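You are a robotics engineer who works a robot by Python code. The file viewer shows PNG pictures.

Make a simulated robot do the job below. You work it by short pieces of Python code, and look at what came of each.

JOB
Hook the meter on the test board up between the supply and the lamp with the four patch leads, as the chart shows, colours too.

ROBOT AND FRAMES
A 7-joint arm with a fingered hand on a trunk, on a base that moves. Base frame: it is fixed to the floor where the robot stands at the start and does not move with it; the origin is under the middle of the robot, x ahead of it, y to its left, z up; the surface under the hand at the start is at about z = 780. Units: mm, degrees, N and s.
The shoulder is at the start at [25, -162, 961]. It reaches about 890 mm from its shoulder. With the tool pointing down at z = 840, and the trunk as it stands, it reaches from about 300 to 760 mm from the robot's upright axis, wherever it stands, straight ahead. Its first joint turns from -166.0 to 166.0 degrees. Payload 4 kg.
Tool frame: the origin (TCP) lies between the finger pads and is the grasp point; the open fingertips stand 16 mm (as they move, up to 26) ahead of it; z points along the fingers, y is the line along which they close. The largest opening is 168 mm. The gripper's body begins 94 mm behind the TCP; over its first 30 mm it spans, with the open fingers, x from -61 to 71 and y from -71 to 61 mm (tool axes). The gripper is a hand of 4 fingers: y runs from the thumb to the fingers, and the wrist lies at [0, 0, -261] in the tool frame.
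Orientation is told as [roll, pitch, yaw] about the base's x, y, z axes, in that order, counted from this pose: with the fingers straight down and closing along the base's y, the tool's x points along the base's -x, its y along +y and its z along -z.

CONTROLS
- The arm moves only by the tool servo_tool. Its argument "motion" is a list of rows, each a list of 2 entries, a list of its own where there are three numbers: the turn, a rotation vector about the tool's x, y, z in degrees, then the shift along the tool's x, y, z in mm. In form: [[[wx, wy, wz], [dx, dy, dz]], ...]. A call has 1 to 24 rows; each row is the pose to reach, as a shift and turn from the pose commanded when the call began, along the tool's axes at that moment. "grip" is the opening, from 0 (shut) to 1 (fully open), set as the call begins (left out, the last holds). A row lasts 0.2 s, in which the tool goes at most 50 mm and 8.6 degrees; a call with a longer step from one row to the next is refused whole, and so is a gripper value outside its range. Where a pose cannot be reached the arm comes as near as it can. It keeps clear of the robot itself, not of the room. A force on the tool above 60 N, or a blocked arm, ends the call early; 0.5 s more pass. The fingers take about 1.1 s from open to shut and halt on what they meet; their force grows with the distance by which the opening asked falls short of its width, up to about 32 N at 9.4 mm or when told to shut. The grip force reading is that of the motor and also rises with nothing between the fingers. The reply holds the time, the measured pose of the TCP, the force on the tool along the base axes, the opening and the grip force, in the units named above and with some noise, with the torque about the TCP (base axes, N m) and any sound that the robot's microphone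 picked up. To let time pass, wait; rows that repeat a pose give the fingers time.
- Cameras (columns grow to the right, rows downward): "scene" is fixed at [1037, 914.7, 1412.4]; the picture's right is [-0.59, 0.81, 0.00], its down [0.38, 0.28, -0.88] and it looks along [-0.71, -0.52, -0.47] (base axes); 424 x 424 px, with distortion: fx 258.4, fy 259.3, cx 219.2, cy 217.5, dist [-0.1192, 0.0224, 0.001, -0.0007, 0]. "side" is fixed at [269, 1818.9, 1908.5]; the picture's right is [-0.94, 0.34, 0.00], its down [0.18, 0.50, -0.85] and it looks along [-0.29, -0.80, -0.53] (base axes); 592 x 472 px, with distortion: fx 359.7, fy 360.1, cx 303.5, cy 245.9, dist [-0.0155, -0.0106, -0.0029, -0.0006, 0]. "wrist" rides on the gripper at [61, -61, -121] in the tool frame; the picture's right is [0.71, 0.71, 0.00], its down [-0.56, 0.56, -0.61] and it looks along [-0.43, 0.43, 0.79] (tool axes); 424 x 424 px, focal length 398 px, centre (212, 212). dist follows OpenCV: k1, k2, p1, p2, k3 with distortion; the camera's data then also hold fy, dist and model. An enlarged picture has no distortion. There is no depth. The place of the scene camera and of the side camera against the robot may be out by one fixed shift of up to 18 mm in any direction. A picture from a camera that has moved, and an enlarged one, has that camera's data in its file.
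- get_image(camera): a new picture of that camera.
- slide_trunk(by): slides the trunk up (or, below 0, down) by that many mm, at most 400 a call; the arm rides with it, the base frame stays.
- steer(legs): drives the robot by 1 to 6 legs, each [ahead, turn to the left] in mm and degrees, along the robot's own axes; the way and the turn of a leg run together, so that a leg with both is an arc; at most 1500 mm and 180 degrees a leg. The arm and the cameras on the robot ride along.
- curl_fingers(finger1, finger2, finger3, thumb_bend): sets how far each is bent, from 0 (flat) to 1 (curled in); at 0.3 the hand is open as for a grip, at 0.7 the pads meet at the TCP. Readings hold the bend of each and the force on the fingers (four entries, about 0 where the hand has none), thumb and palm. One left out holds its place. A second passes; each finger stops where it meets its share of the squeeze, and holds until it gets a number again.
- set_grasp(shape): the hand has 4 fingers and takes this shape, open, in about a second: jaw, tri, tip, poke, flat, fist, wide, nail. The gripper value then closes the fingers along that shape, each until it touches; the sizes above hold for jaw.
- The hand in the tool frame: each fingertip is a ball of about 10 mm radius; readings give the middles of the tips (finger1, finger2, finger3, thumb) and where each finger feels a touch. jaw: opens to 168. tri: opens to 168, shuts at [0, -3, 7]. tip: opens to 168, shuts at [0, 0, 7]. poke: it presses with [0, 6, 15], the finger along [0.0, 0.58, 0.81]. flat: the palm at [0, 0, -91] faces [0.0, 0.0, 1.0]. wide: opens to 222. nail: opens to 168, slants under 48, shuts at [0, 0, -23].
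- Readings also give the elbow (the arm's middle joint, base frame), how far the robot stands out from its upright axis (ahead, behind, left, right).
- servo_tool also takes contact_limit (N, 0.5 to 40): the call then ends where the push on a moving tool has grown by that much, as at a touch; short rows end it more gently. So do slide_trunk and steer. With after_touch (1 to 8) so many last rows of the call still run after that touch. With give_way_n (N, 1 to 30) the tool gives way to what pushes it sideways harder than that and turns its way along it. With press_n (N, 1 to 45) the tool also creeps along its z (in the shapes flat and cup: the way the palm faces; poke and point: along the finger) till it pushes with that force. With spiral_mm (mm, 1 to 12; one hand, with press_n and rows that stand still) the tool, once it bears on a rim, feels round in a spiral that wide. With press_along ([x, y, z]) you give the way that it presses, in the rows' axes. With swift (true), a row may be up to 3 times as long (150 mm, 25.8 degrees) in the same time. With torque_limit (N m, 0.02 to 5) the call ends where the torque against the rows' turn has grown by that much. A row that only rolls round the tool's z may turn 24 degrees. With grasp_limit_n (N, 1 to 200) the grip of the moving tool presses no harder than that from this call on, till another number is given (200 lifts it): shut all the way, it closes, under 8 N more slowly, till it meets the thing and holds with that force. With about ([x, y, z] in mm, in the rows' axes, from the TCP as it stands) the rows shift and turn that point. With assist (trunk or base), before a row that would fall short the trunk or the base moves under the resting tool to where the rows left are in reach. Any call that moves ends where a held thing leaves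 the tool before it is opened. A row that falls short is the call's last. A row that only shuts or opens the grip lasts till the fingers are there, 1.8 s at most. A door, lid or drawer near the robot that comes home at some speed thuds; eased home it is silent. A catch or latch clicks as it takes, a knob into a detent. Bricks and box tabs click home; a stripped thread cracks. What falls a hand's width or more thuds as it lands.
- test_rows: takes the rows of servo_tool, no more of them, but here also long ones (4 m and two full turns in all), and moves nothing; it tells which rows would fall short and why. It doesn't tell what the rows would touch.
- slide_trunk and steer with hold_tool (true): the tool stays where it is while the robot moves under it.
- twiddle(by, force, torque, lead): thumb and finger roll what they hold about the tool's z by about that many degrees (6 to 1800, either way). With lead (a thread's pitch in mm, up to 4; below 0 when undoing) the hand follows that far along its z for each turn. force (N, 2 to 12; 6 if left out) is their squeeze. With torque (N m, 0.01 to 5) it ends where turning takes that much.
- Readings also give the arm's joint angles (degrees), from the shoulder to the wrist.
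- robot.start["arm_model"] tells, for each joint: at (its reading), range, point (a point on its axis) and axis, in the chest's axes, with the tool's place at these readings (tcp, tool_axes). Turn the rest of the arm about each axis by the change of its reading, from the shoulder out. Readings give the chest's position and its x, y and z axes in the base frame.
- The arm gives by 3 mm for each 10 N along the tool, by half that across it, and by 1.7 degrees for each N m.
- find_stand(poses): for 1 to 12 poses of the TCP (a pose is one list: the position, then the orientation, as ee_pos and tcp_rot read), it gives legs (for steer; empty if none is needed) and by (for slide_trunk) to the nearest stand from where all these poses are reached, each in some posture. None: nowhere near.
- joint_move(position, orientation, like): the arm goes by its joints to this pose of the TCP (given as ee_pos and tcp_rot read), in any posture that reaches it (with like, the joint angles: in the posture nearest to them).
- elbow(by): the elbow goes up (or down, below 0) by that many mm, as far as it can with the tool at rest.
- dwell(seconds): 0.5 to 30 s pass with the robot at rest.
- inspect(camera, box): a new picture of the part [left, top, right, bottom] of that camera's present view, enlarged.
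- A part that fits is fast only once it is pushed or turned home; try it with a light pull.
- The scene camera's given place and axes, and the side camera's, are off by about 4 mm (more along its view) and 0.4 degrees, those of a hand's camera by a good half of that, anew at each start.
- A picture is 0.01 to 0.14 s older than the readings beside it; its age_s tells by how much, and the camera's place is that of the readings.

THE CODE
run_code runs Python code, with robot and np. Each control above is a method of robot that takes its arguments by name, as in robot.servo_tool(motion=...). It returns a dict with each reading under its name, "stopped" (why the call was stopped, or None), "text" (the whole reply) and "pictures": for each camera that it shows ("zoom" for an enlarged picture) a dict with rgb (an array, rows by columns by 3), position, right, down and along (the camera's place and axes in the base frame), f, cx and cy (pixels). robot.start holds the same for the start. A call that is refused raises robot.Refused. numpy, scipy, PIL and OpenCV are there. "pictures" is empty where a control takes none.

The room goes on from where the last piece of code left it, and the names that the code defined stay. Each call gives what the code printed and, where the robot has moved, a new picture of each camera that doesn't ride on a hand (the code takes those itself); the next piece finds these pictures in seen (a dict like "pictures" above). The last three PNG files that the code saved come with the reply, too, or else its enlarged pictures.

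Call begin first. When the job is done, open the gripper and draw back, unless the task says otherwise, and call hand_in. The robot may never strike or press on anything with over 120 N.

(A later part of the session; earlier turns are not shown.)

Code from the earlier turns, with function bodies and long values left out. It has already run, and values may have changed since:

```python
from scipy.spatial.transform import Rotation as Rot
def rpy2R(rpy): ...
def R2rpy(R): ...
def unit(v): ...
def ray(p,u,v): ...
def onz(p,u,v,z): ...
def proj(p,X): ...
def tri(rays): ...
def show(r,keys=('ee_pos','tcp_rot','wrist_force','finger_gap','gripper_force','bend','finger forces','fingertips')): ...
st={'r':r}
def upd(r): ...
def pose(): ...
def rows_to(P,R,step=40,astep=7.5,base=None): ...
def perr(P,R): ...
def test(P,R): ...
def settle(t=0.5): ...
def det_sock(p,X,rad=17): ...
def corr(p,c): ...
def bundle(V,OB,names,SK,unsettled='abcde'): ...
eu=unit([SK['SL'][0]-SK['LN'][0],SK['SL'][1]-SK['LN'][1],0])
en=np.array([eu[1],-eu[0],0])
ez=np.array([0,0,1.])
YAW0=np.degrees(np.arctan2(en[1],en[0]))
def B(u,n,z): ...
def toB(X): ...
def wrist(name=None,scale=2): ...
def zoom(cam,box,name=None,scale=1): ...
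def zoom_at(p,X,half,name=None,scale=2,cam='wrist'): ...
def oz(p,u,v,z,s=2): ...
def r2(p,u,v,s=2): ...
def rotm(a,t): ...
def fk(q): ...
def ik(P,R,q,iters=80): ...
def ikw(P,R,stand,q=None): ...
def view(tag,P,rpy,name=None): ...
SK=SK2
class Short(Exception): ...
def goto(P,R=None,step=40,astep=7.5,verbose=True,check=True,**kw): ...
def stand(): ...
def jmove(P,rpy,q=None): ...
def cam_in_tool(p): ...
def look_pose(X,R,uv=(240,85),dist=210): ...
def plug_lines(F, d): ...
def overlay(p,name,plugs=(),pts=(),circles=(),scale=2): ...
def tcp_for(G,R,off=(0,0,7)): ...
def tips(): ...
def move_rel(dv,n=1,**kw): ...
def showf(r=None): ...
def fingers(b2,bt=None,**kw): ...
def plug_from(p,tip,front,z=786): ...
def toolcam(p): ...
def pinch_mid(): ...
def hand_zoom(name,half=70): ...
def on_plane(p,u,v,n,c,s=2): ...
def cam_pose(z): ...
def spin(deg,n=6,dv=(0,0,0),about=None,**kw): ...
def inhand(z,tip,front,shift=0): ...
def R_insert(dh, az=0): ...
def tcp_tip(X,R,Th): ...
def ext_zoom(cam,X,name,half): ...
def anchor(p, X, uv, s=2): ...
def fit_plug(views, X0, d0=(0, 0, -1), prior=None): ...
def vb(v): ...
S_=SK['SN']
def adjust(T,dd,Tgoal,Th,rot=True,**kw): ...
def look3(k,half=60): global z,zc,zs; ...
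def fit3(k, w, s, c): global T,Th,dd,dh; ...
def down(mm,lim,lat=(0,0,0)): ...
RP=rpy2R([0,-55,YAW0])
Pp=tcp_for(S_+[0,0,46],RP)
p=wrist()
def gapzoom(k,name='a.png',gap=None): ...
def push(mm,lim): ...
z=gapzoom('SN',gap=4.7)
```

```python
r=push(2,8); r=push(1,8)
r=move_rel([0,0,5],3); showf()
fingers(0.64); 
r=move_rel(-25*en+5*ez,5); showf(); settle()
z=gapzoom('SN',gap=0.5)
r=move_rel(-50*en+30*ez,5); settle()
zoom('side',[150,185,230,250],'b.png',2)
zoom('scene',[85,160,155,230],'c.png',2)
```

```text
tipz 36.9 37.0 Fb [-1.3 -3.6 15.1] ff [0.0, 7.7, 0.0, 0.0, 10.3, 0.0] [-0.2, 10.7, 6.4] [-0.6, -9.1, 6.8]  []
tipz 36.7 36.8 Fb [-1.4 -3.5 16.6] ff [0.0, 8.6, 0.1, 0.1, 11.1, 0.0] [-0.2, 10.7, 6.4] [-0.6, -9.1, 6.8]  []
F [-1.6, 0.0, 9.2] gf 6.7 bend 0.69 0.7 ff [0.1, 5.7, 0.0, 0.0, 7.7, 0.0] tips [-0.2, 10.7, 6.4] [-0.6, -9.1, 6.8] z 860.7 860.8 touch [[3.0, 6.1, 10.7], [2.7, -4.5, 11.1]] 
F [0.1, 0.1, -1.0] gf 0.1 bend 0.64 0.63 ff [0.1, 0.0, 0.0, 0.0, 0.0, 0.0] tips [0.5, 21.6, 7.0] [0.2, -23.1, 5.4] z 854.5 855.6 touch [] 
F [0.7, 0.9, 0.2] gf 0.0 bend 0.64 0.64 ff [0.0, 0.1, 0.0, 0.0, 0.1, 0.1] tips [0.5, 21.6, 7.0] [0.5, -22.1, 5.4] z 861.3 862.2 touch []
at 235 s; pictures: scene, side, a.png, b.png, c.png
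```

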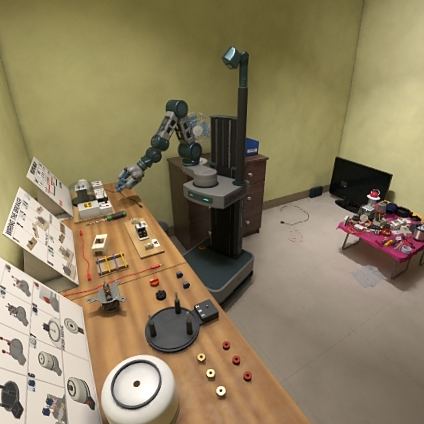

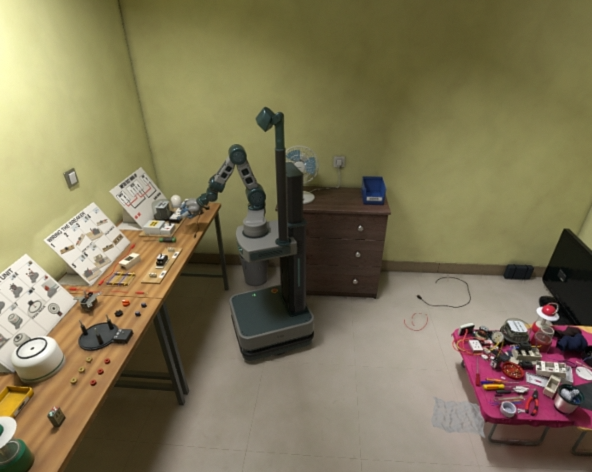

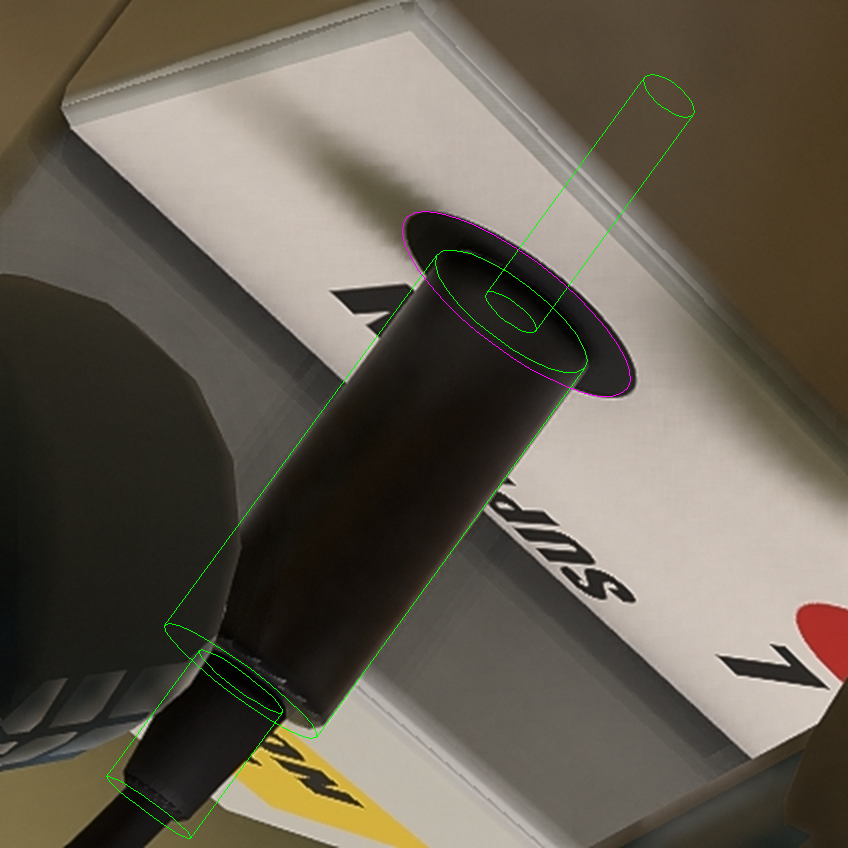

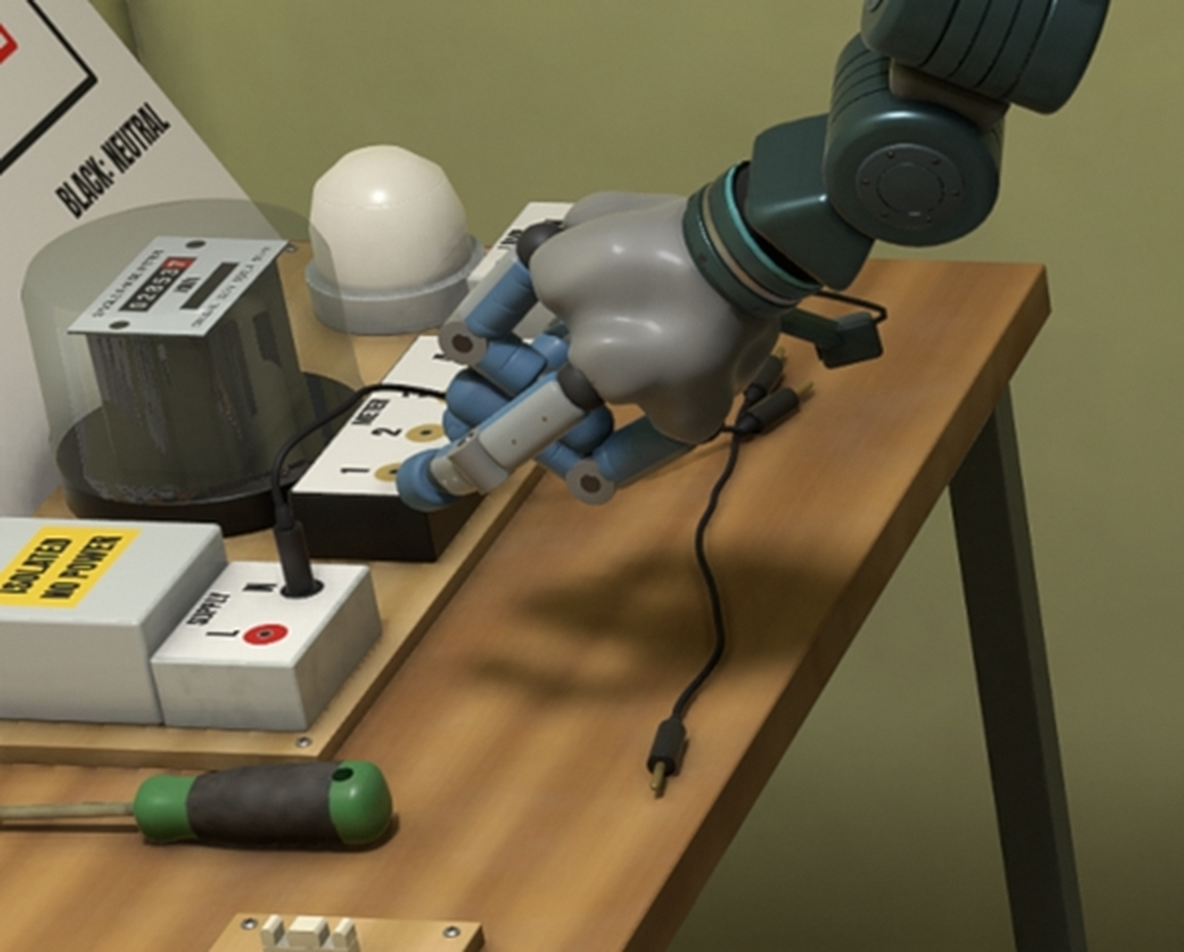

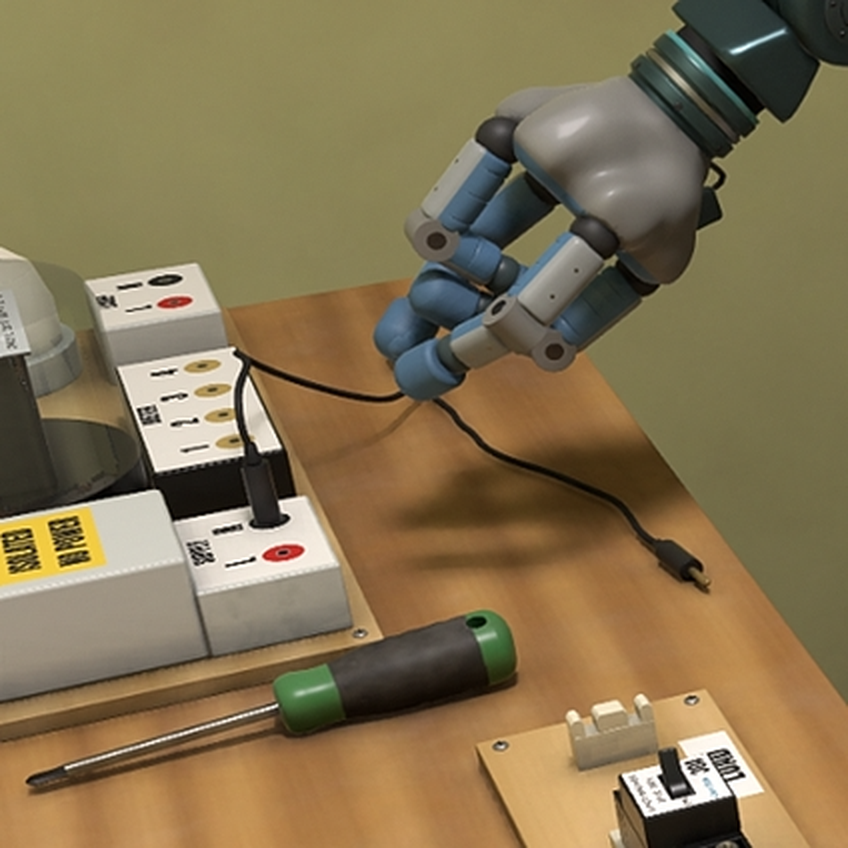

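```python
goto(B(60,-110,950),rpy2R([0,-20,YAW0]))
goto(B(-150,-150,900),rpy2R([0,0,YAW0+20])); settle()
p=wrist('a.png')
zoom('side',[170,190,230,240],'b.png',2)
```

```text
goto [ 262.4 -318.7  950. ] err [-1.5 -1.4 -0.6] 0.3 F [-0.5, -1.0, 0.0] q [100.1, -78.5, 2.7, 112.2, 0.7, 45.2, -88.5] 
goto [ 141.3 -494.9  900. ] err [ 0.2 -2.1 -0.1] 0.5 F [0.2, -0.2, -0.2] q [104.8, -54.5, 27.4, 85.8, 0.9, 66.8, -137.0]
at 240 s; pictures: scene, side, a.png, b.png
```

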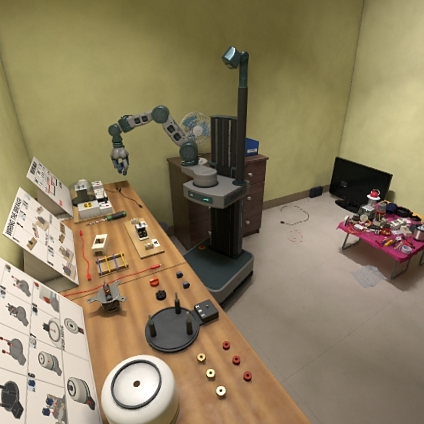

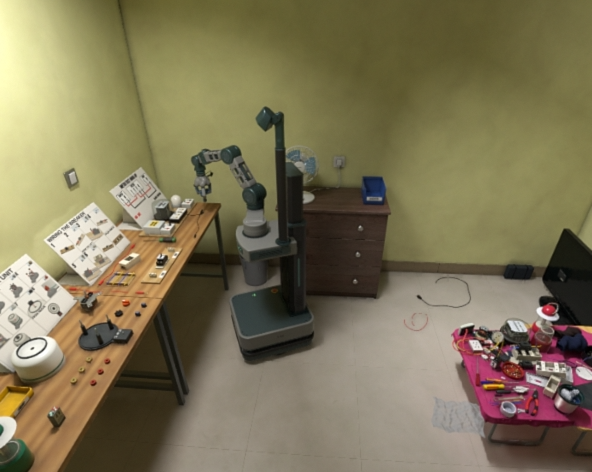

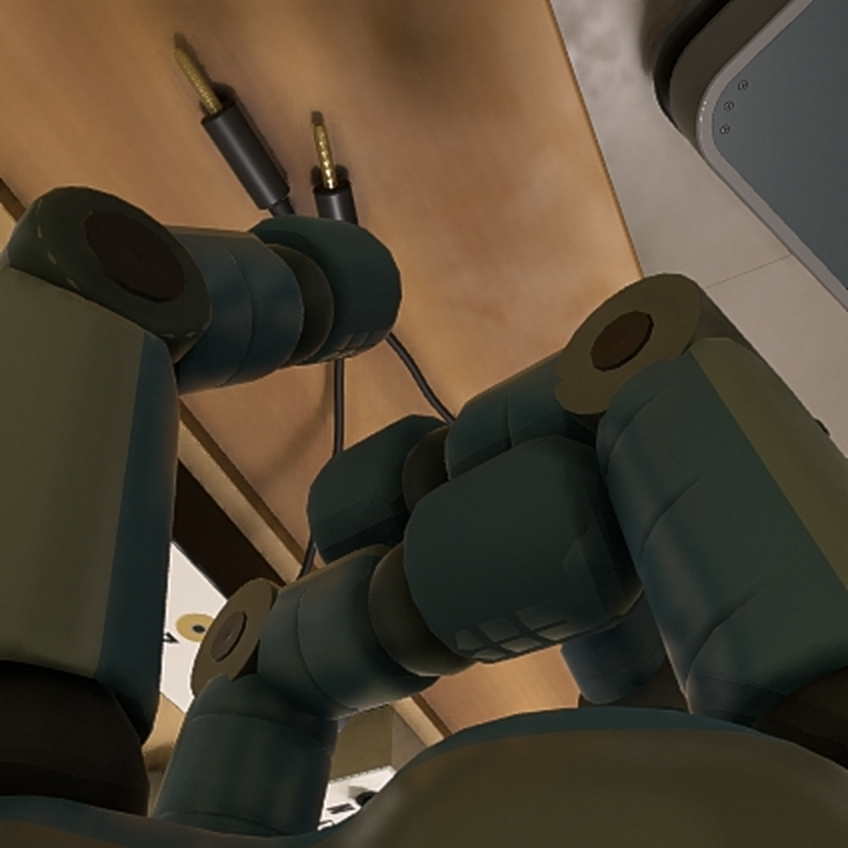

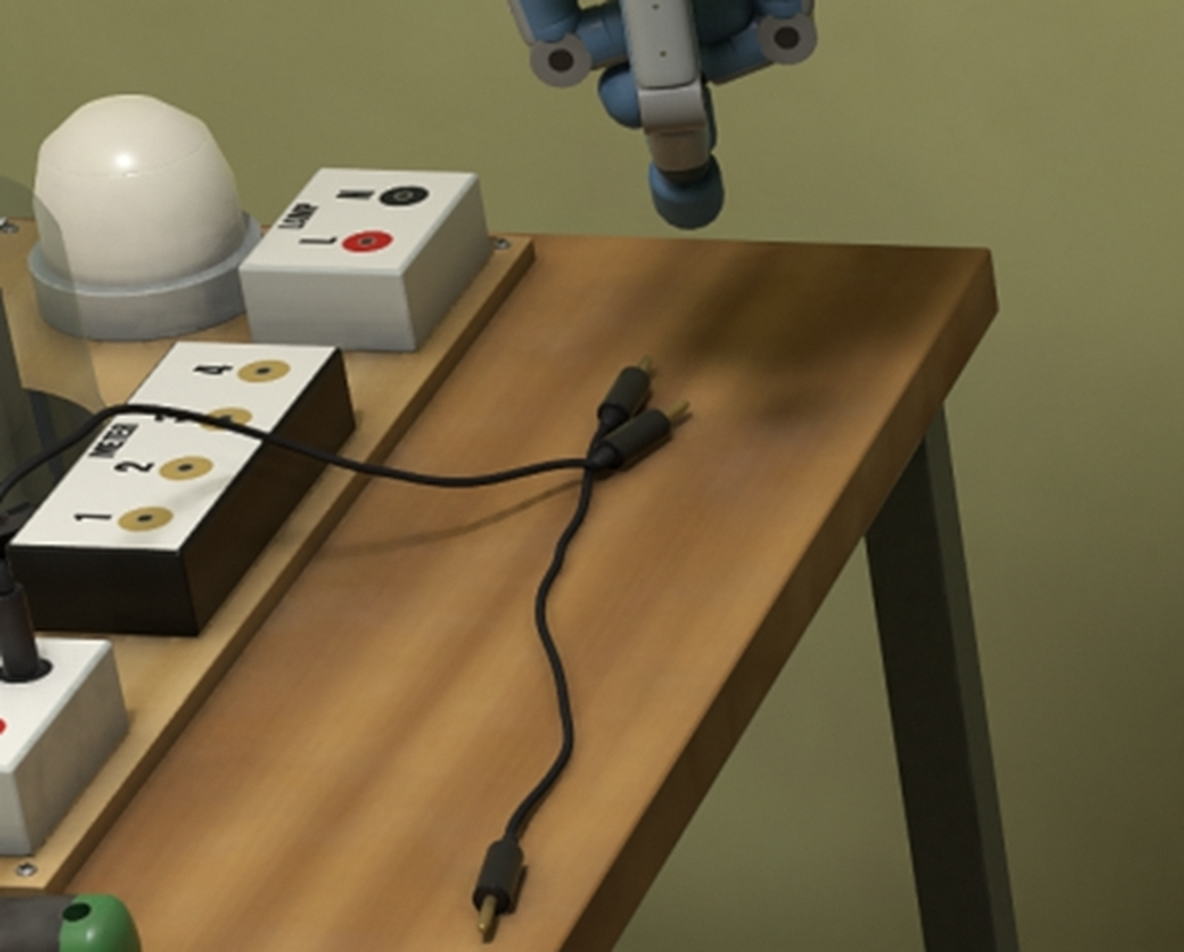

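```python
X4=oz(p,335,190,786); print(toB(X4),toB(oz(p,320,125,786)),toB(oz(p,215,115,786)))
R=rpy2R([0,0,YAW0+20]); P=look_pose(X4+10*eu,R,(235,85),215); print(toB(P))
goto(P,R); settle(0.7)
p=wrist('a.png'); z=zoom_at(p,X4+15*eu,90,'b.png')
zs=ext_zoom('side',X4,'c.png',12)
```

```text
[-156.4 -122.5  786. ] [-175.2 -128.1  786. ] [-190.6 -102.3  786. ]
[-138.8 -109.6  865.2]
goto [ 182.8 -500.9  865.2] err [-0.6 -0.  -0.5] 0.4 F [0.1, 0.6, -0.4] q [99.5, -51.0, 34.9, 81.0, -0.3, 64.2, -134.1]
at 241 s; pictures: scene, side, a.png, b.png, c.png
```

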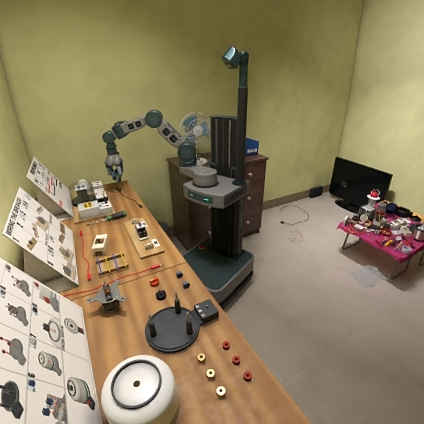

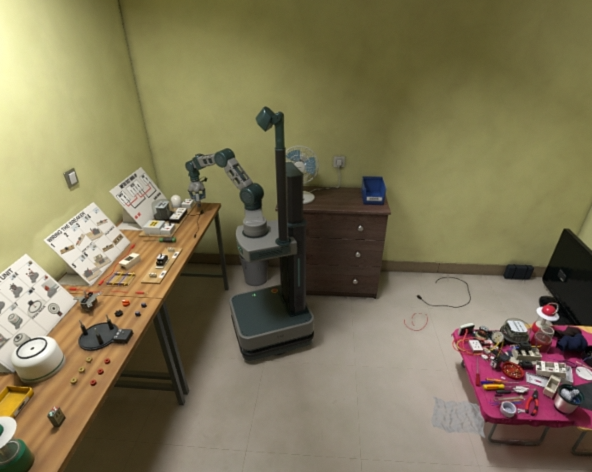

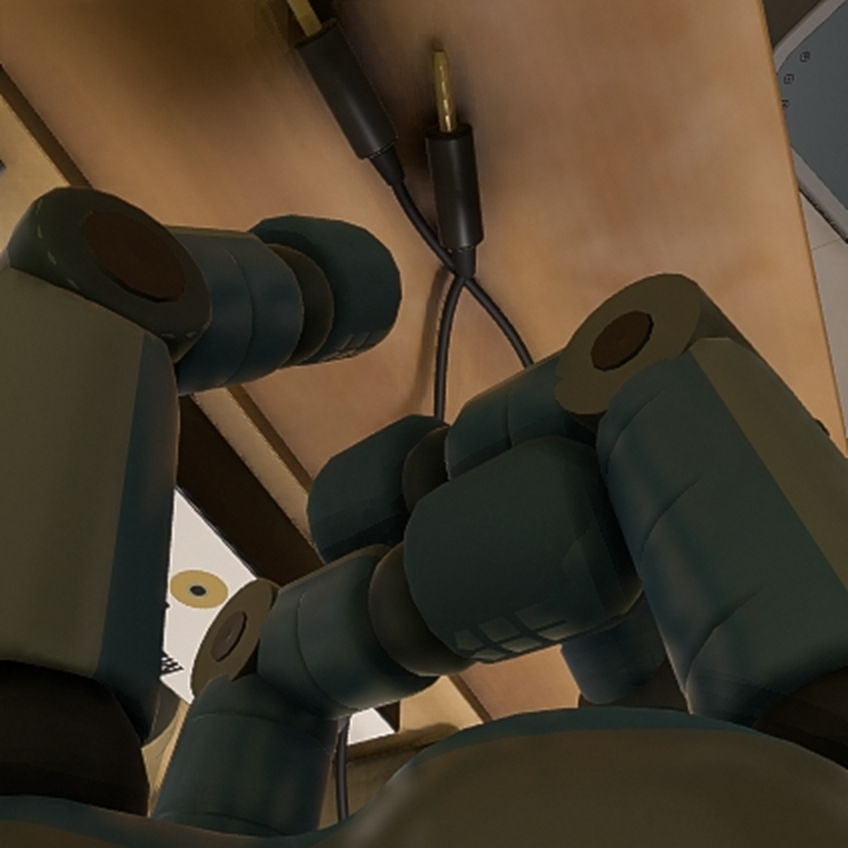

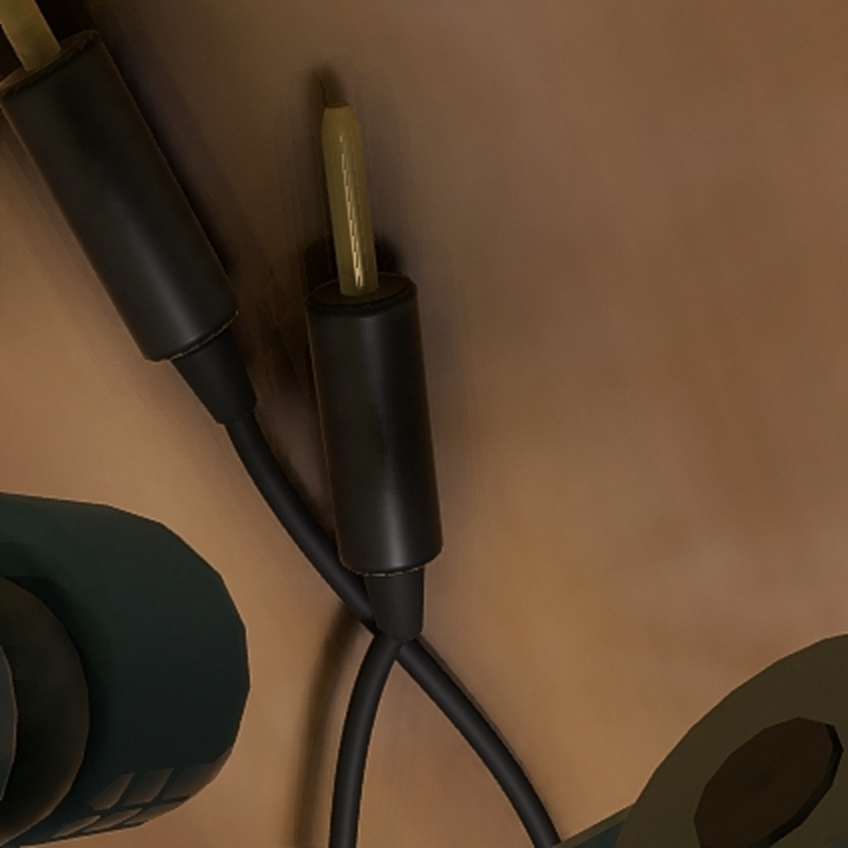

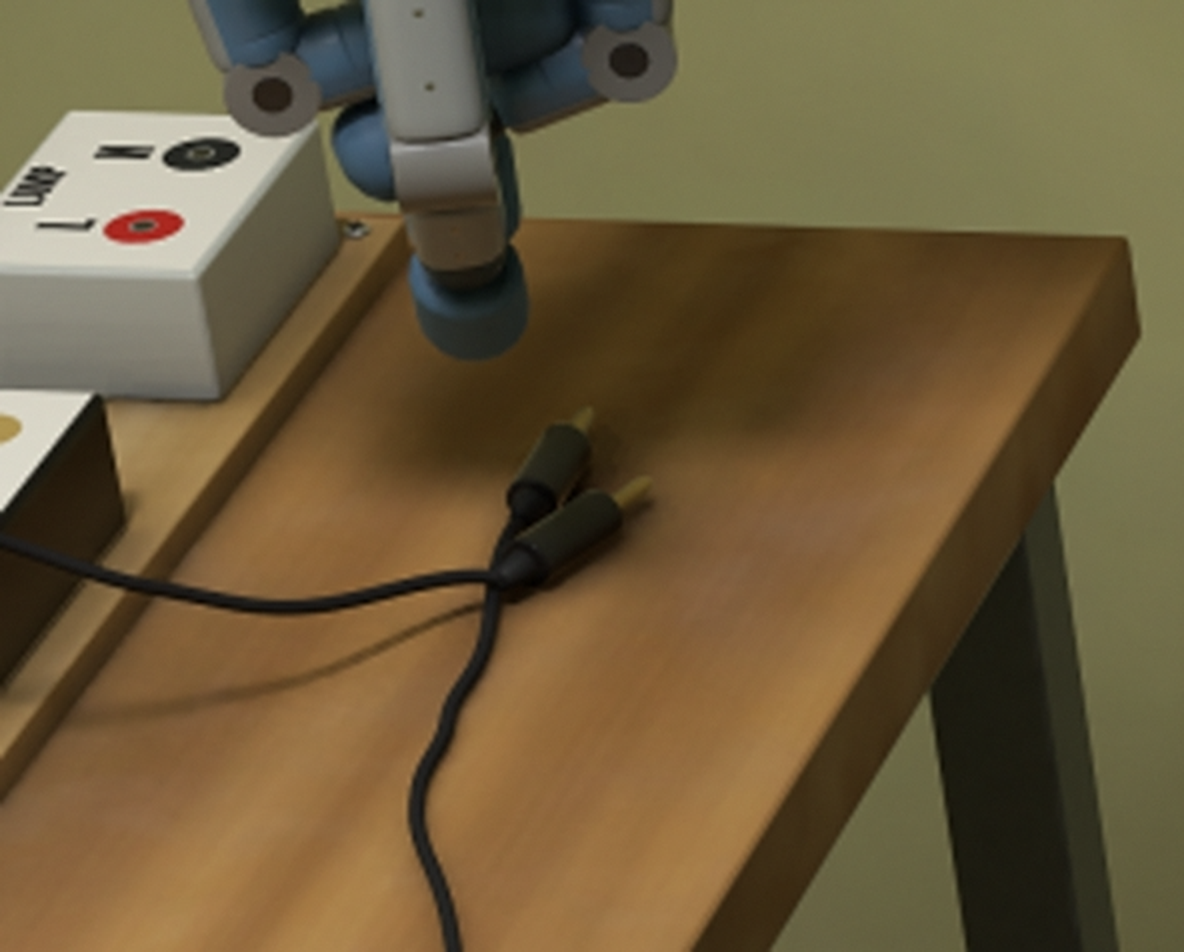

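```python
F4,d4=plug_from(z,(337,105),(360,293),786); print('b4',toB(F4),vb(d4),toB(oz(z,391,560,787)))
F3=oz(z,45,62,786); R3=oz(z,193,333,786); print('b3',toB(F3),toB(R3))
for yw in (YAW0,YAW0+10,63,70,80):
    print(yw,ikw(B(-170,-115,800),rpy2R([0,0,yw]),stand(),q=[100,-50,35,85,0,60,-120 if yw<30 else 150]))
```

```text
front [ 164.  -513.1  786. ] len 18.6 dir -131.0
b4 [-157.6 -122.   786. ] [-1.  -0.3  0. ] [-128.9 -112.9  787. ]
b3 [-191.2 -103.3  786. ] [-161.4 -104.1  786. ]
-23.70940073700699 (array([  91. ,  -36.4,   39.3,   88.1,   -0. ,   52.6, -120.8]), np.float64(1.8373274070449174e-13), np.float64(58.91434221714292))
-13.709400737006991 (array([  94.3,  -40.8,   40.5,   86. ,   -0. ,   53.5, -129.8]), np.float64(1.362508311463257e-13), np.float64(61.03874239250629))
63 (array([ 41.5,  31.3,  38.1,  90.3,  -0. ,  51.7, 134.4]), np.float64(3.804314415571704e-13), np.float64(56.72915627744973))
70 (array([ 48.6,  21.6,  36.3,  93.3,  -0. ,  50.3, 129.8]), np.float64(2.282107410679222e-13), np.float64(53.65383936469429))
80 (array([ 58.1,   8.5,  35. ,  95.7,  -0. ,  49.3, 123.4]), np.float64(3.276270652223106e-13), np.float64(51.33567349548379))
at 241 s; pictures: none, as the robot has not moved
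```

```python
fingers(0.70)
R=rpy2R([0,0,YAW0-8])
goto(tcp_for(B(-184,-117.5,820),R),R)
goto(tcp_for(B(-184,-117.5,803),R),R); settle(); print(toB(tips()[1]),toB(tips()[3]))
r=move_rel([0,0,-14],14,contact_limit=2); showf()
r=move_rel([0,0,2],1); showf()
r=move_rel(12*en,4,contact_limit=4); showf()
r=move_rel(16*en+20*eu,6,contact_limit=4); showf()
r=move_rel(-4*en,1); r=move_rel([0,0,30],3)
fingers(0.64)
R=rpy2R([0,0,YAW0+20]); P=look_pose(X4+10*eu,R,(235,85),215)
goto(P,R); settle(0.7)
p=wrist(); z=zoom_at(p,X4+15*eu,90,'b.png')
zs=ext_zoom('side',X4,'c.png',12)
```

```text
F [1.0, 1.2, -0.5] gf 0.0 bend 0.7 0.7 ff [0.1, 0.0, 0.1, 0.1, 0.1, 0.0] tips [0.3, 10.7, 6.5] [-0.3, -10.1, 7.2] z 859.3 858.6 touch [] 
goto [ 157.4 -539.1  827. ] err [0.4 0.7 0.3] 0.4 F [0.0, -0.2, 1.3] q [100.1, -45.9, 41.3, 78.2, -0.7, 60.5, -111.8] 
goto [ 157.4 -539.1  810. ] err [-0.2 -0.4 -0.9] 0.2 F [0.7, -0.9, 0.5] q [100.0, -46.4, 42.7, 79.3, 0.2, 57.9, -112.1] 
[-174.6 -115.1  804.2] [-193.6 -117.3  803.2]
F [-0.3, 0.4, 2.1] gf 1.3 bend 0.7 0.7 ff [0.1, 0.0, 0.1, 0.0, 2.5, 0.0] tips [-0.1, 9.2, 6.4] [0.1, -9.3, 7.4] z 791.3 790.3 touch [[0.3, -9.9, 17.9]] stopped in row 14: the force on the tool changed b
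F [0.4, -0.2, -0.6] gf 0.1 bend 0.7 0.7 ff [0.1, 0.0, 0.0, 0.0, 0.0, 0.0] tips [-0.1, 9.2, 6.4] [0.8, -10.2, 7.2] z 793.5 792.7 touch [] 
F [-0.6, -0.2, 0.5] gf 0.3 bend 0.7 0.7 ff [0.1, 0.0, 0.0, 0.0, 0.1, 0.0] tips [-0.1, 9.2, 6.4] [0.8, -10.2, 7.2] z 792.6 791.8 touch [] 
F [-0.6, -0.5, 0.6] gf 0.4 bend 0.7 0.7 ff [0.0, 0.2, 0.0, 0.0, 0.0, 0.1] tips [-0.1, 9.2, 6.4] [0.8, -10.2, 7.2] z 793.9 793.2 touch [] 
F [0.1, 0.2, 0.5] gf 0.1 bend 0.64 0.64 ff [0.0, 0.0, 0.1, 0.1, 0.0, 0.0] tips [-0.1, 22.1, 7.1] [-0.5, -21.6, 6.9] z 824.2 824.6 touch [] 
goto [ 182.8 -500.9  865.2] err [-0.8  0.7  1.1] 0.5 F [1.3, 0.9, 0.6] q [98.5, -50.0, 34.2, 82.5, 0.4, 63.4, -135.6]
at 257 s; pictures: scene, side, b.png, c.png
```

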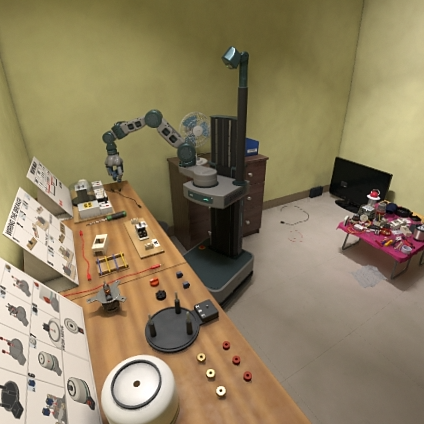

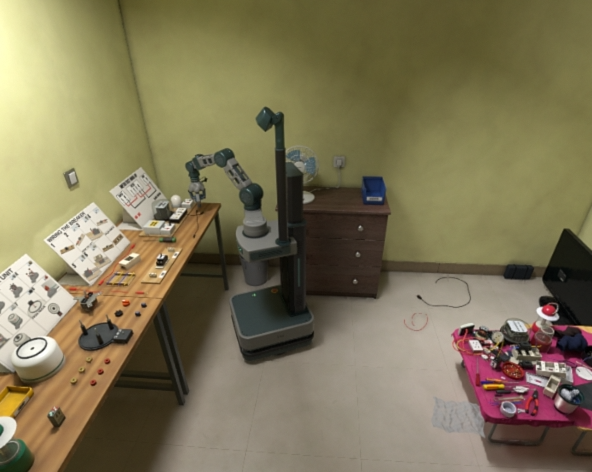

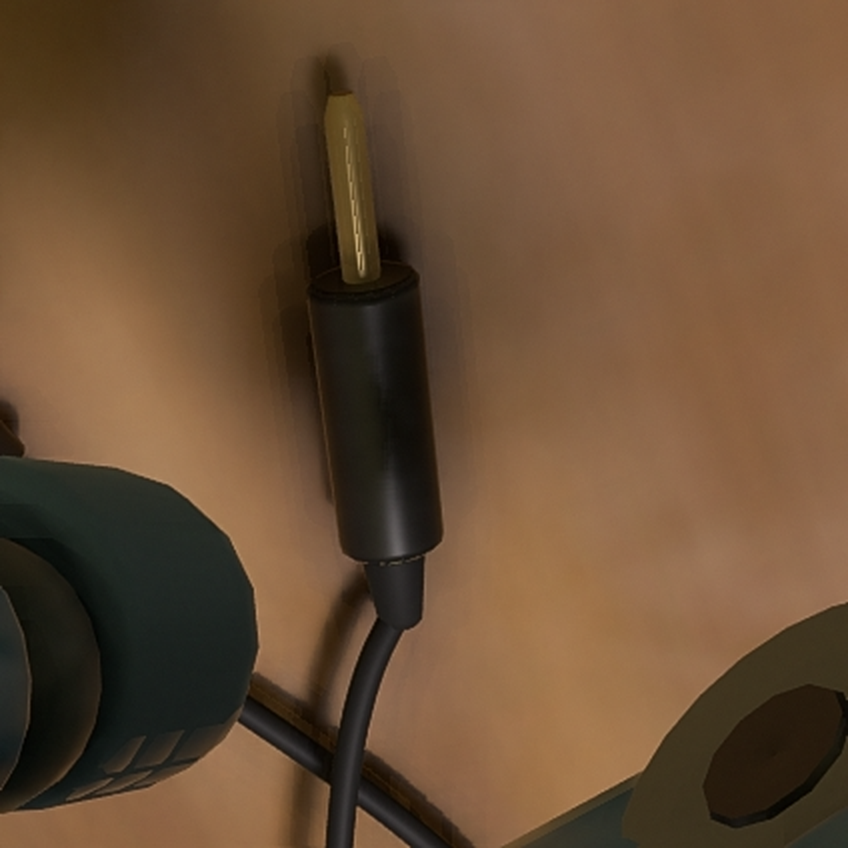

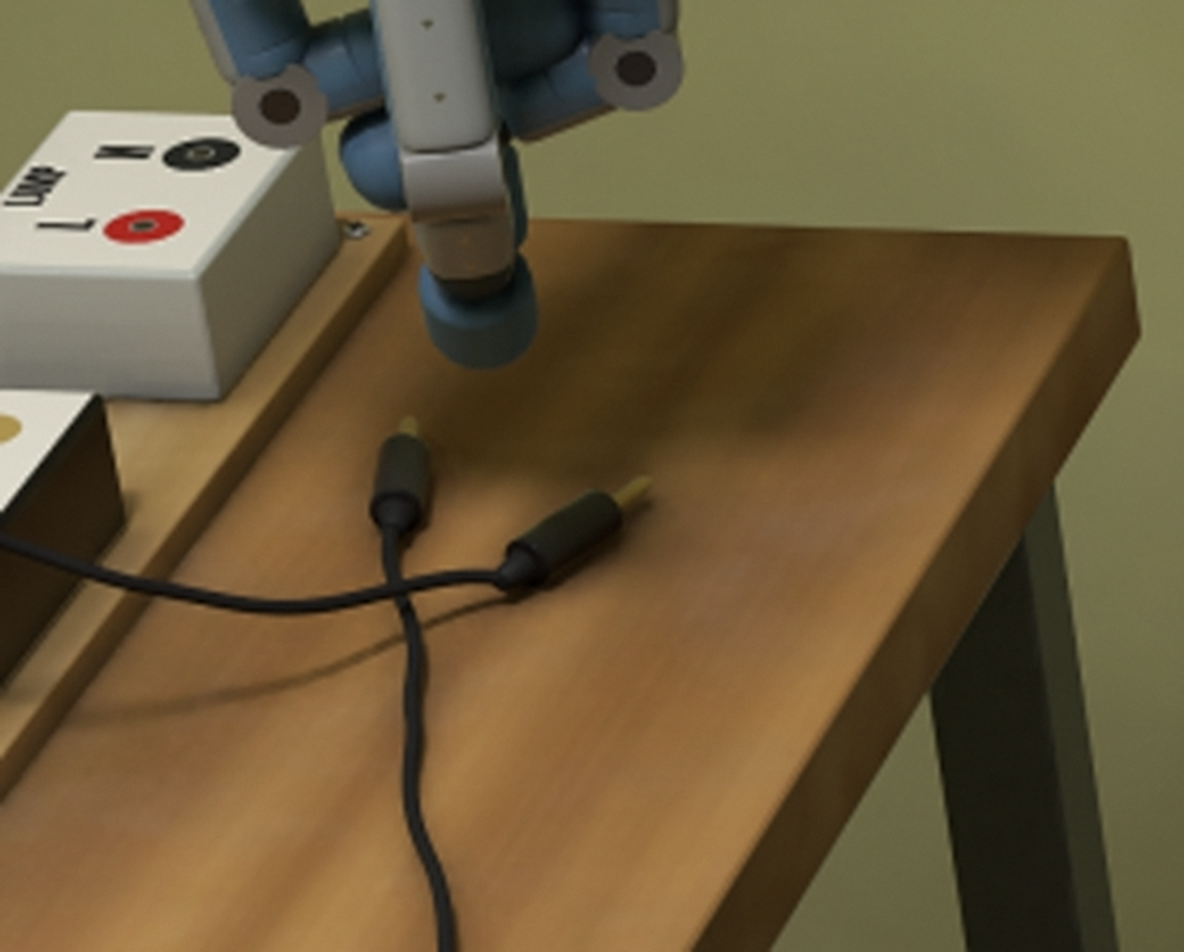

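```python
F,d=plug_from(z,(340,94),(362,280),786); print(toB(F))
def roll(deg,step=20,**kw):
    # about the tool's z
    n=int(np.ceil(abs(deg)/step)); r=upd(robot.servo_tool(motion=[[[0,0,deg*i/n],[0,0,0]] for i in range(1,n+1)],**kw)); print('roll',r['tcp_rot'],r['joint angles'],r['stopped']); return r
def yaw_of(d): return np.degrees(np.arctan2(d[1],d[0]))-180
goto(B(-150,-130,880))
tot=(pose_yaw:=st['r']['tcp_rot'][2])-(yaw_of(d)); print(tot)
roll(tot/2); roll(tot/2)
R=rpy2R([0,0,yaw_of(d)]); G=F-16*d
goto(tcp_for(G+[0,0,30],R),R); settle()
p=wrist(); z=zoom_at(p,F-10*d,90); overlay(z,'b.png',[(F,d)])
```

```text
front [ 163.2 -514.1  786. ] len 18.2 dir -130.8
[-158.8 -122.2  786. ]
goto [ 159.7 -502.9  880. ] err [-1.   0.1 -0.2] 0.1 F [-0.5, -0.2, -0.2] q [100.5, -50.0, 31.0, 84.3, 0.2, 64.8, -137.3] 
307.3632958352008
roll [0.1, -0.2, -157.5] [89.5, -36.0, 26.4, 91.5, 0.3, 62.2, 13.8] None
roll [0.1, 0.0, 49.1] [72.2, -12.1, 22.2, 98.0, 0.1, 59.8, 160.7] None
goto [ 173.7 -502.   823. ] err [ 1.1 -1.9 -1.5] 0.1 F [-1.1, 0.3, -0.4] q [72.7, -14.5, 29.0, 99.6, 0.1, 51.5, 162.5]
at 263 s; pictures: scene, side, b.png
```

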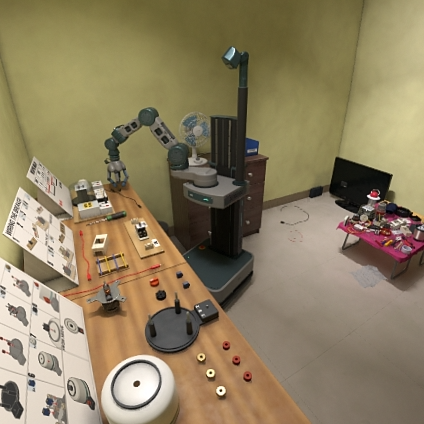

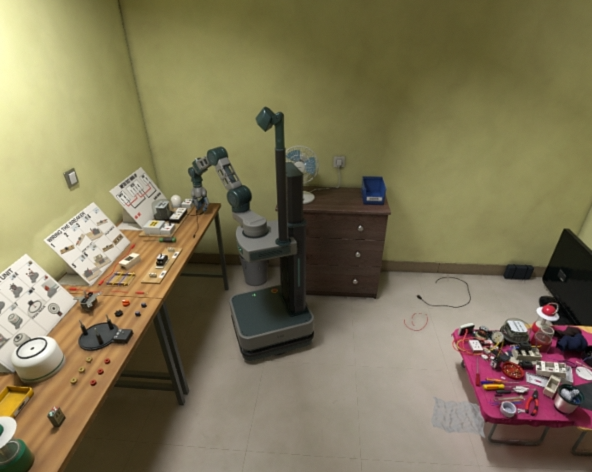

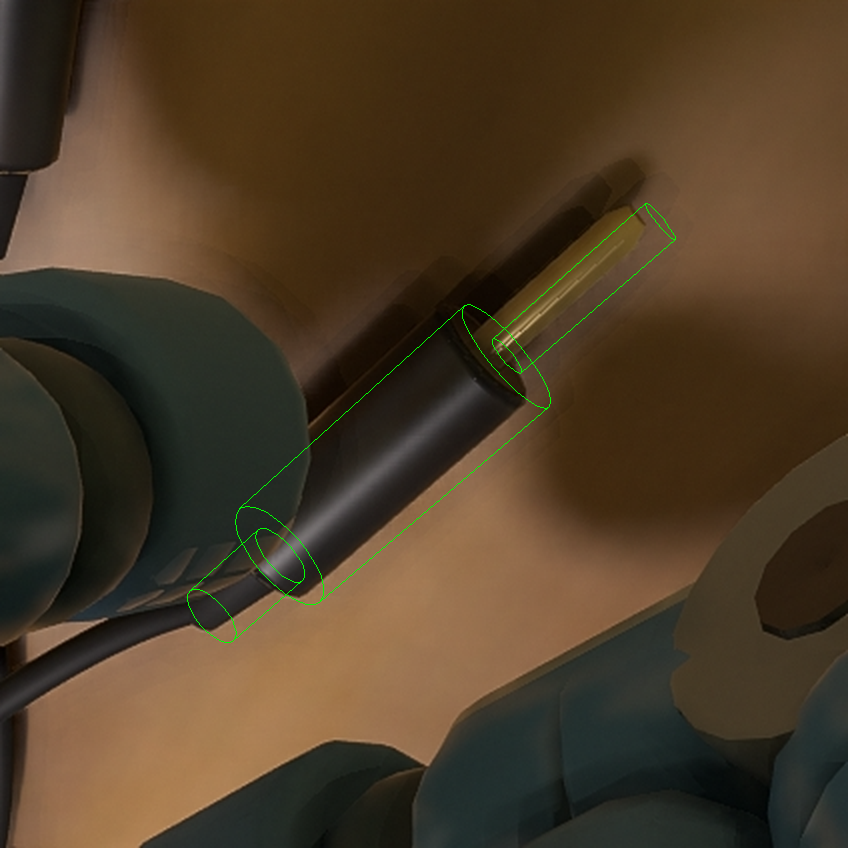

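```python
def pick(z,tip,front,s=16.0,zax=786,lift=True):
    global F,d
    F,d=plug_from(z,tip,front,zax)
    Pz,Rz=cam_pose(z)
    R=rpy2R([0,0,yaw_of(d)]); G=F-s*d
    rows=rows_to(tcp_for(G+[0,0,14],R),R,10,4,base=(Pz,Rz))
    fingers(0.645)
    upd(robot.servo_tool(motion=rows,grasp_limit_n=12,contact_limit=3)); showf()
    r=move_rel([0,0,-14],14,contact_limit=2); showf()
    r=move_rel([0,0,-1.5],1); showf()
    fingers(0.68); fingers(0.69); fingers(0.70)
    if lift:
        for i in range(4):
            r=move_rel([0,0,2],2); showf()
        r=move_rel([0,0,8],3); showf()
pick(z,(636,214),(486,350))
z=hand_zoom('a.png'); zs=ext_zoom('side',X4,'c.png',14)
```

```text
front [ 165.2 -514.6  786. ] len 17.9 dir -130.1
F [-0.3, 0.1, -0.4] gf 0.1 bend 0.64 0.64 ff [0.1, 0.0, 0.0, 0.0, 0.0, 0.0] tips [-0.1, 22.1, 7.1] [-0.5, -21.6, 6.9] z 817.7 817.9 touch [] 
F [0.2, -0.2, 0.4] gf 0.1 bend 0.64 0.64 ff [0.1, 0.1, 0.1, 0.1, 0.1, 0.0] tips [-0.1, 22.1, 7.1] [-0.5, -21.6, 6.9] z 802.4 802.6 touch [] 
F [-0.2, -0.2, 1.0] gf 0.1 bend 0.64 0.63 ff [0.0, 0.1, 0.1, 0.1, 0.0, 0.0] tips [0.0, 22.3, 5.9] [0.2, -22.5, 6.4] z 791.8 791.3 touch [] stopped in row 14: the force on the tool changed b
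F [-0.5, -0.2, 1.6] gf 1.1 bend 0.64 0.63 ff [0.0, 2.1, 0.0, 0.0, 0.0, 0.0] tips [-0.3, 22.1, 6.5] [0.1, -23.0, 6.0] z 791.3 791.8 touch [[-0.5, 22.4, 18.0]] 
F [-1.2, 0.3, 5.3] gf 2.8 bend 0.68 0.68 ff [0.1, 4.9, 0.0, 0.0, 1.1, 0.0] tips [0.5, 14.9, 7.4] [-0.1, -12.3, 5.3] z 790.1 792.2 touch [[0.0, 13.0, 16.7], [-0.7, -4.0, 7.7]] 
F [-1.0, 0.8, 2.4] gf 3.3 bend 0.69 0.68 ff [0.0, 4.7, 0.1, 0.0, 2.0, 0.0] tips [0.5, 12.1, 6.5] [-0.2, -13.5, 6.6] z 790.8 790.7 touch [[-0.4, 9.4, 15.5], [-0.4, -6.7, 10.0]] 
F [0.9, -1.0, 8.4] gf 7.2 bend 0.68 0.7 ff [0.1, 6.4, 0.0, 0.0, 8.3, 0.0] tips [0.2, 13.1, 8.7] [0.6, -11.0, 9.1] z 791.1 790.7 touch [[0.7, 8.0, 13.1], [-0.3, -6.0, 13.1]] 
F [2.0, -2.0, 2.8] gf 4.5 bend 0.67 0.7 ff [0.0, 3.9, 0.1, 0.0, 5.8, 0.1] tips [0.2, 13.1, 8.7] [0.6, -11.0, 9.1] z 791.5 791.1 touch [[-0.4, 6.2, 12.7], [0.4, -4.1, 12.1]] 
F [0.2, -0.3, 0.6] gf 2.7 bend 0.67 0.7 ff [0.0, 3.0, 0.1, 0.0, 3.0, 0.0] tips [0.0, 14.3, 8.5] [0.6, -11.0, 9.1] z 792.8 792.2 touch [[-0.6, 6.1, 11.9], [0.2, -4.3, 11.9]] 
F [1.5, -0.9, 2.8] gf 2.4 bend 0.7 0.7 ff [0.0, 0.0, 0.0, 0.1, 4.1, 0.0] tips [-0.5, 10.3, 5.7] [-0.5, -7.8, 6.4] z 798.4 797.7 touch [[-0.2, -3.3, 12.5]] 
F [0.5, -0.5, 0.3] gf 0.4 bend 0.7 0.69 ff [0.0, 0.0, 0.1, 0.0, 0.3, 0.0] tips [0.7, 10.5, 7.0] [0.0, -9.8, 6.2] z 798.2 799.0 touch [] 
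F [0.1, -0.6, 0.1] gf 0.1 bend 0.7 0.7 ff [0.0, 0.0, 0.1, 0.0, 0.0, 0.0] tips [0.7, 10.5, 7.0] [0.5, -10.3, 6.3] z 806.1 806.8 touch []
at 277 s; pictures: scene, side, a.png, c.png
```

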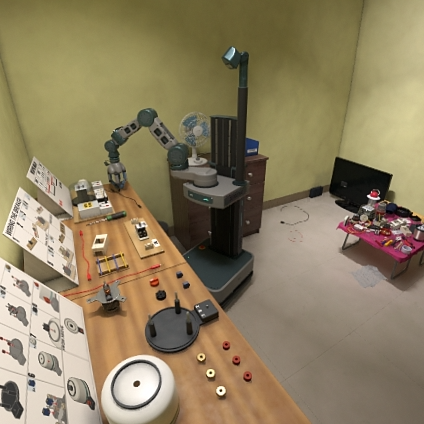

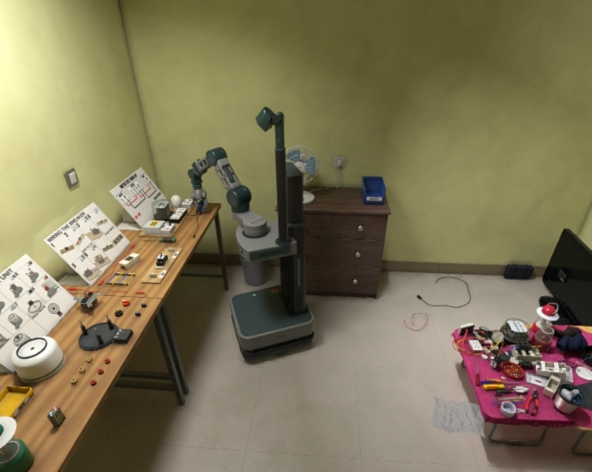

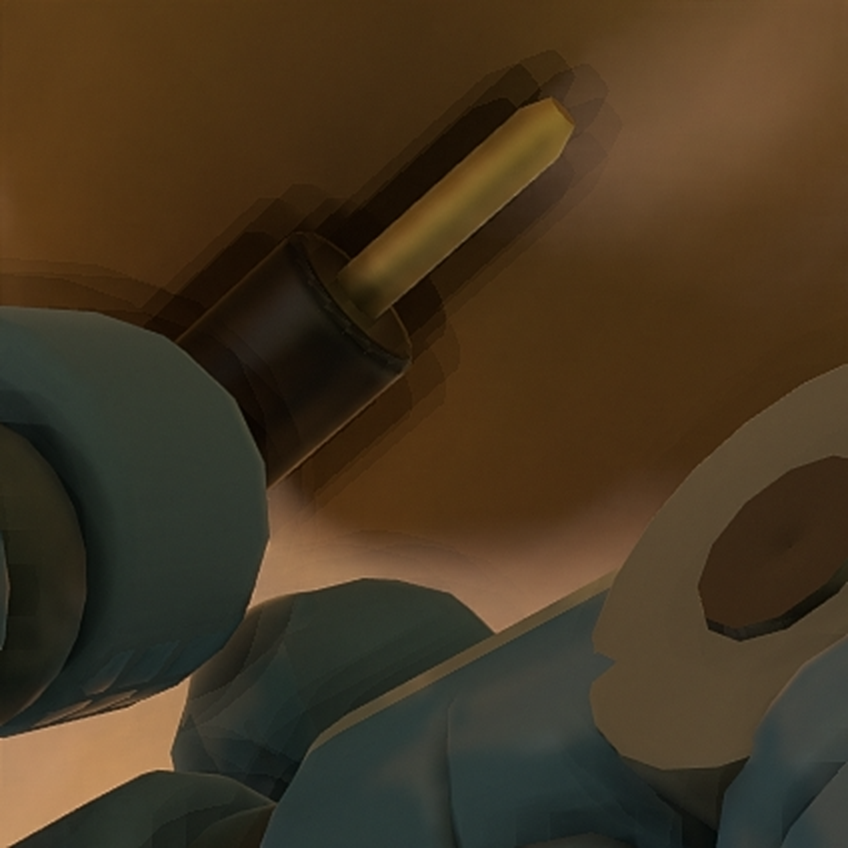

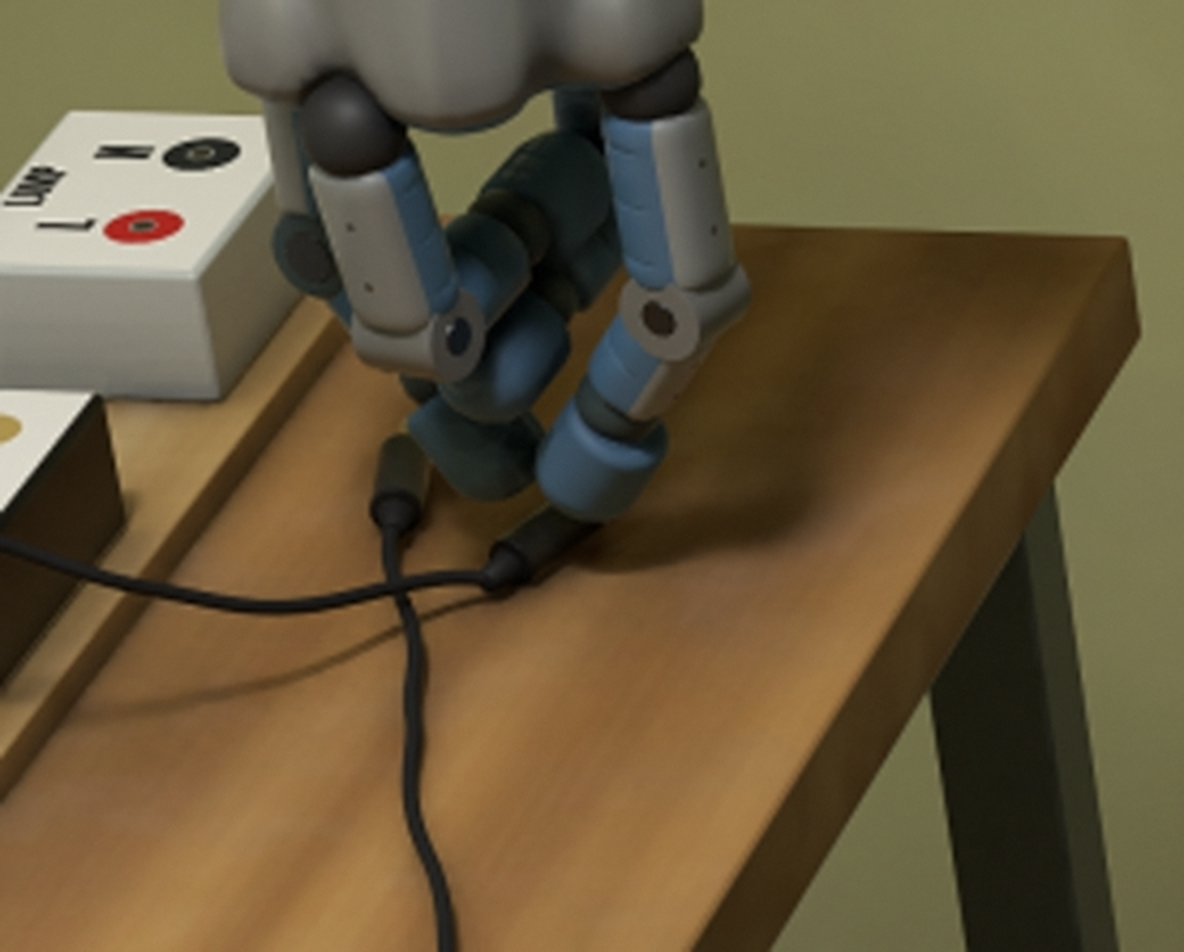

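```python
r=move_rel([0,0,15],2)
fingers(0.58,0.76); settle(1); showf()
fingers(0.62,0.76); settle(0.5); showf()
fingers(0.58,0.76); settle(0.5); showf()
def Rx(a): return Rot.from_euler('x',a,degrees=True).as_matrix()
RHO=22
f=np.array(st['r']['fingertips']); TT=f[3].copy(); TT[0]=0
Rf=rpy2R([0,0,yaw_of(d)]); R=Rf@Rx(-RHO); G=F-16*d
def asym_tcp(G,Rf,h):
    return np.array([G[0],G[1],780+h])-16.5*Rf[:,1]-Rf@Rx(-RHO)@TT
goto(asym_tcp(G,Rf,30),R,15,5); settle(); showf()
p=wrist(); z=zoom_at(p,F-10*d,90); overlay(z,'b.png',[(F,d)])
zs=ext_zoom('side',X4,'c.png',14)
```

```text
F [0.5, -0.4, -0.3] gf 0.1 bend 0.65 0.77 ff [0.0, 0.0, 0.1, 0.0, 0.0, 0.0] tips [-0.3, 20.2, 6.6] [-0.3, 0.4, 0.5] z 822.1 828.2 touch [] 
F [0.5, 0.8, 1.1] gf 0.1 bend 0.61 0.77 ff [0.1, 0.1, 0.0, 0.0, 0.0, 0.1] tips [0.3, 30.3, 6.2] [-0.3, 0.4, 0.5] z 822.6 828.2 touch [] 
F [0.5, -0.7, 0.3] gf 0.0 bend 0.62 0.77 ff [0.0, 0.0, 0.0, 0.0, 0.0, 0.1] tips [0.2, 27.3, 6.8] [-0.3, 0.4, 0.5] z 821.9 828.2 touch [] 
F [-0.5, 0.8, -0.4] gf 0.1 bend 0.62 0.77 ff [0.0, 0.0, 0.0, 0.0, 0.1, 0.1] tips [0.2, 27.3, 6.8] [-0.3, 0.4, 0.5] z 821.9 828.2 touch [] 
F [0.3, 0.3, 0.1] gf 0.1 bend 0.58 0.77 ff [0.0, 0.1, 0.1, 0.1, 0.0, 0.0] tips [0.0, 34.7, 6.7] [-0.3, 0.4, 0.5] z 822.1 828.2 touch [] 
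F [0.3, 0.7, 0.1] gf 0.1 bend 0.57 0.77 ff [0.0, 0.1, 0.0, 0.0, 0.0, 0.0] tips [0.5, 35.5, 6.9] [-0.3, 0.4, 0.5] z 821.9 828.2 touch [] 
goto [ 188.6 -513.3  810.3] err [ 0.2 -0.7 -0.6] 1.8 F [-0.4, 1.1, 0.7] q [67.3, -17.7, 60.0, 52.9, 47.5, 85.6, 123.8] 
F [-0.1, -0.6, -0.6] gf 0.1 bend 0.57 0.77 ff [0.0, 0.1, 0.0, 0.1, 0.0, 0.1] tips [0.5, 35.5, 6.9] [-0.3, 0.4, 0.5] z 816.6 810.5 touch []
at 285 s; pictures: scene, side, b.png, c.png
```

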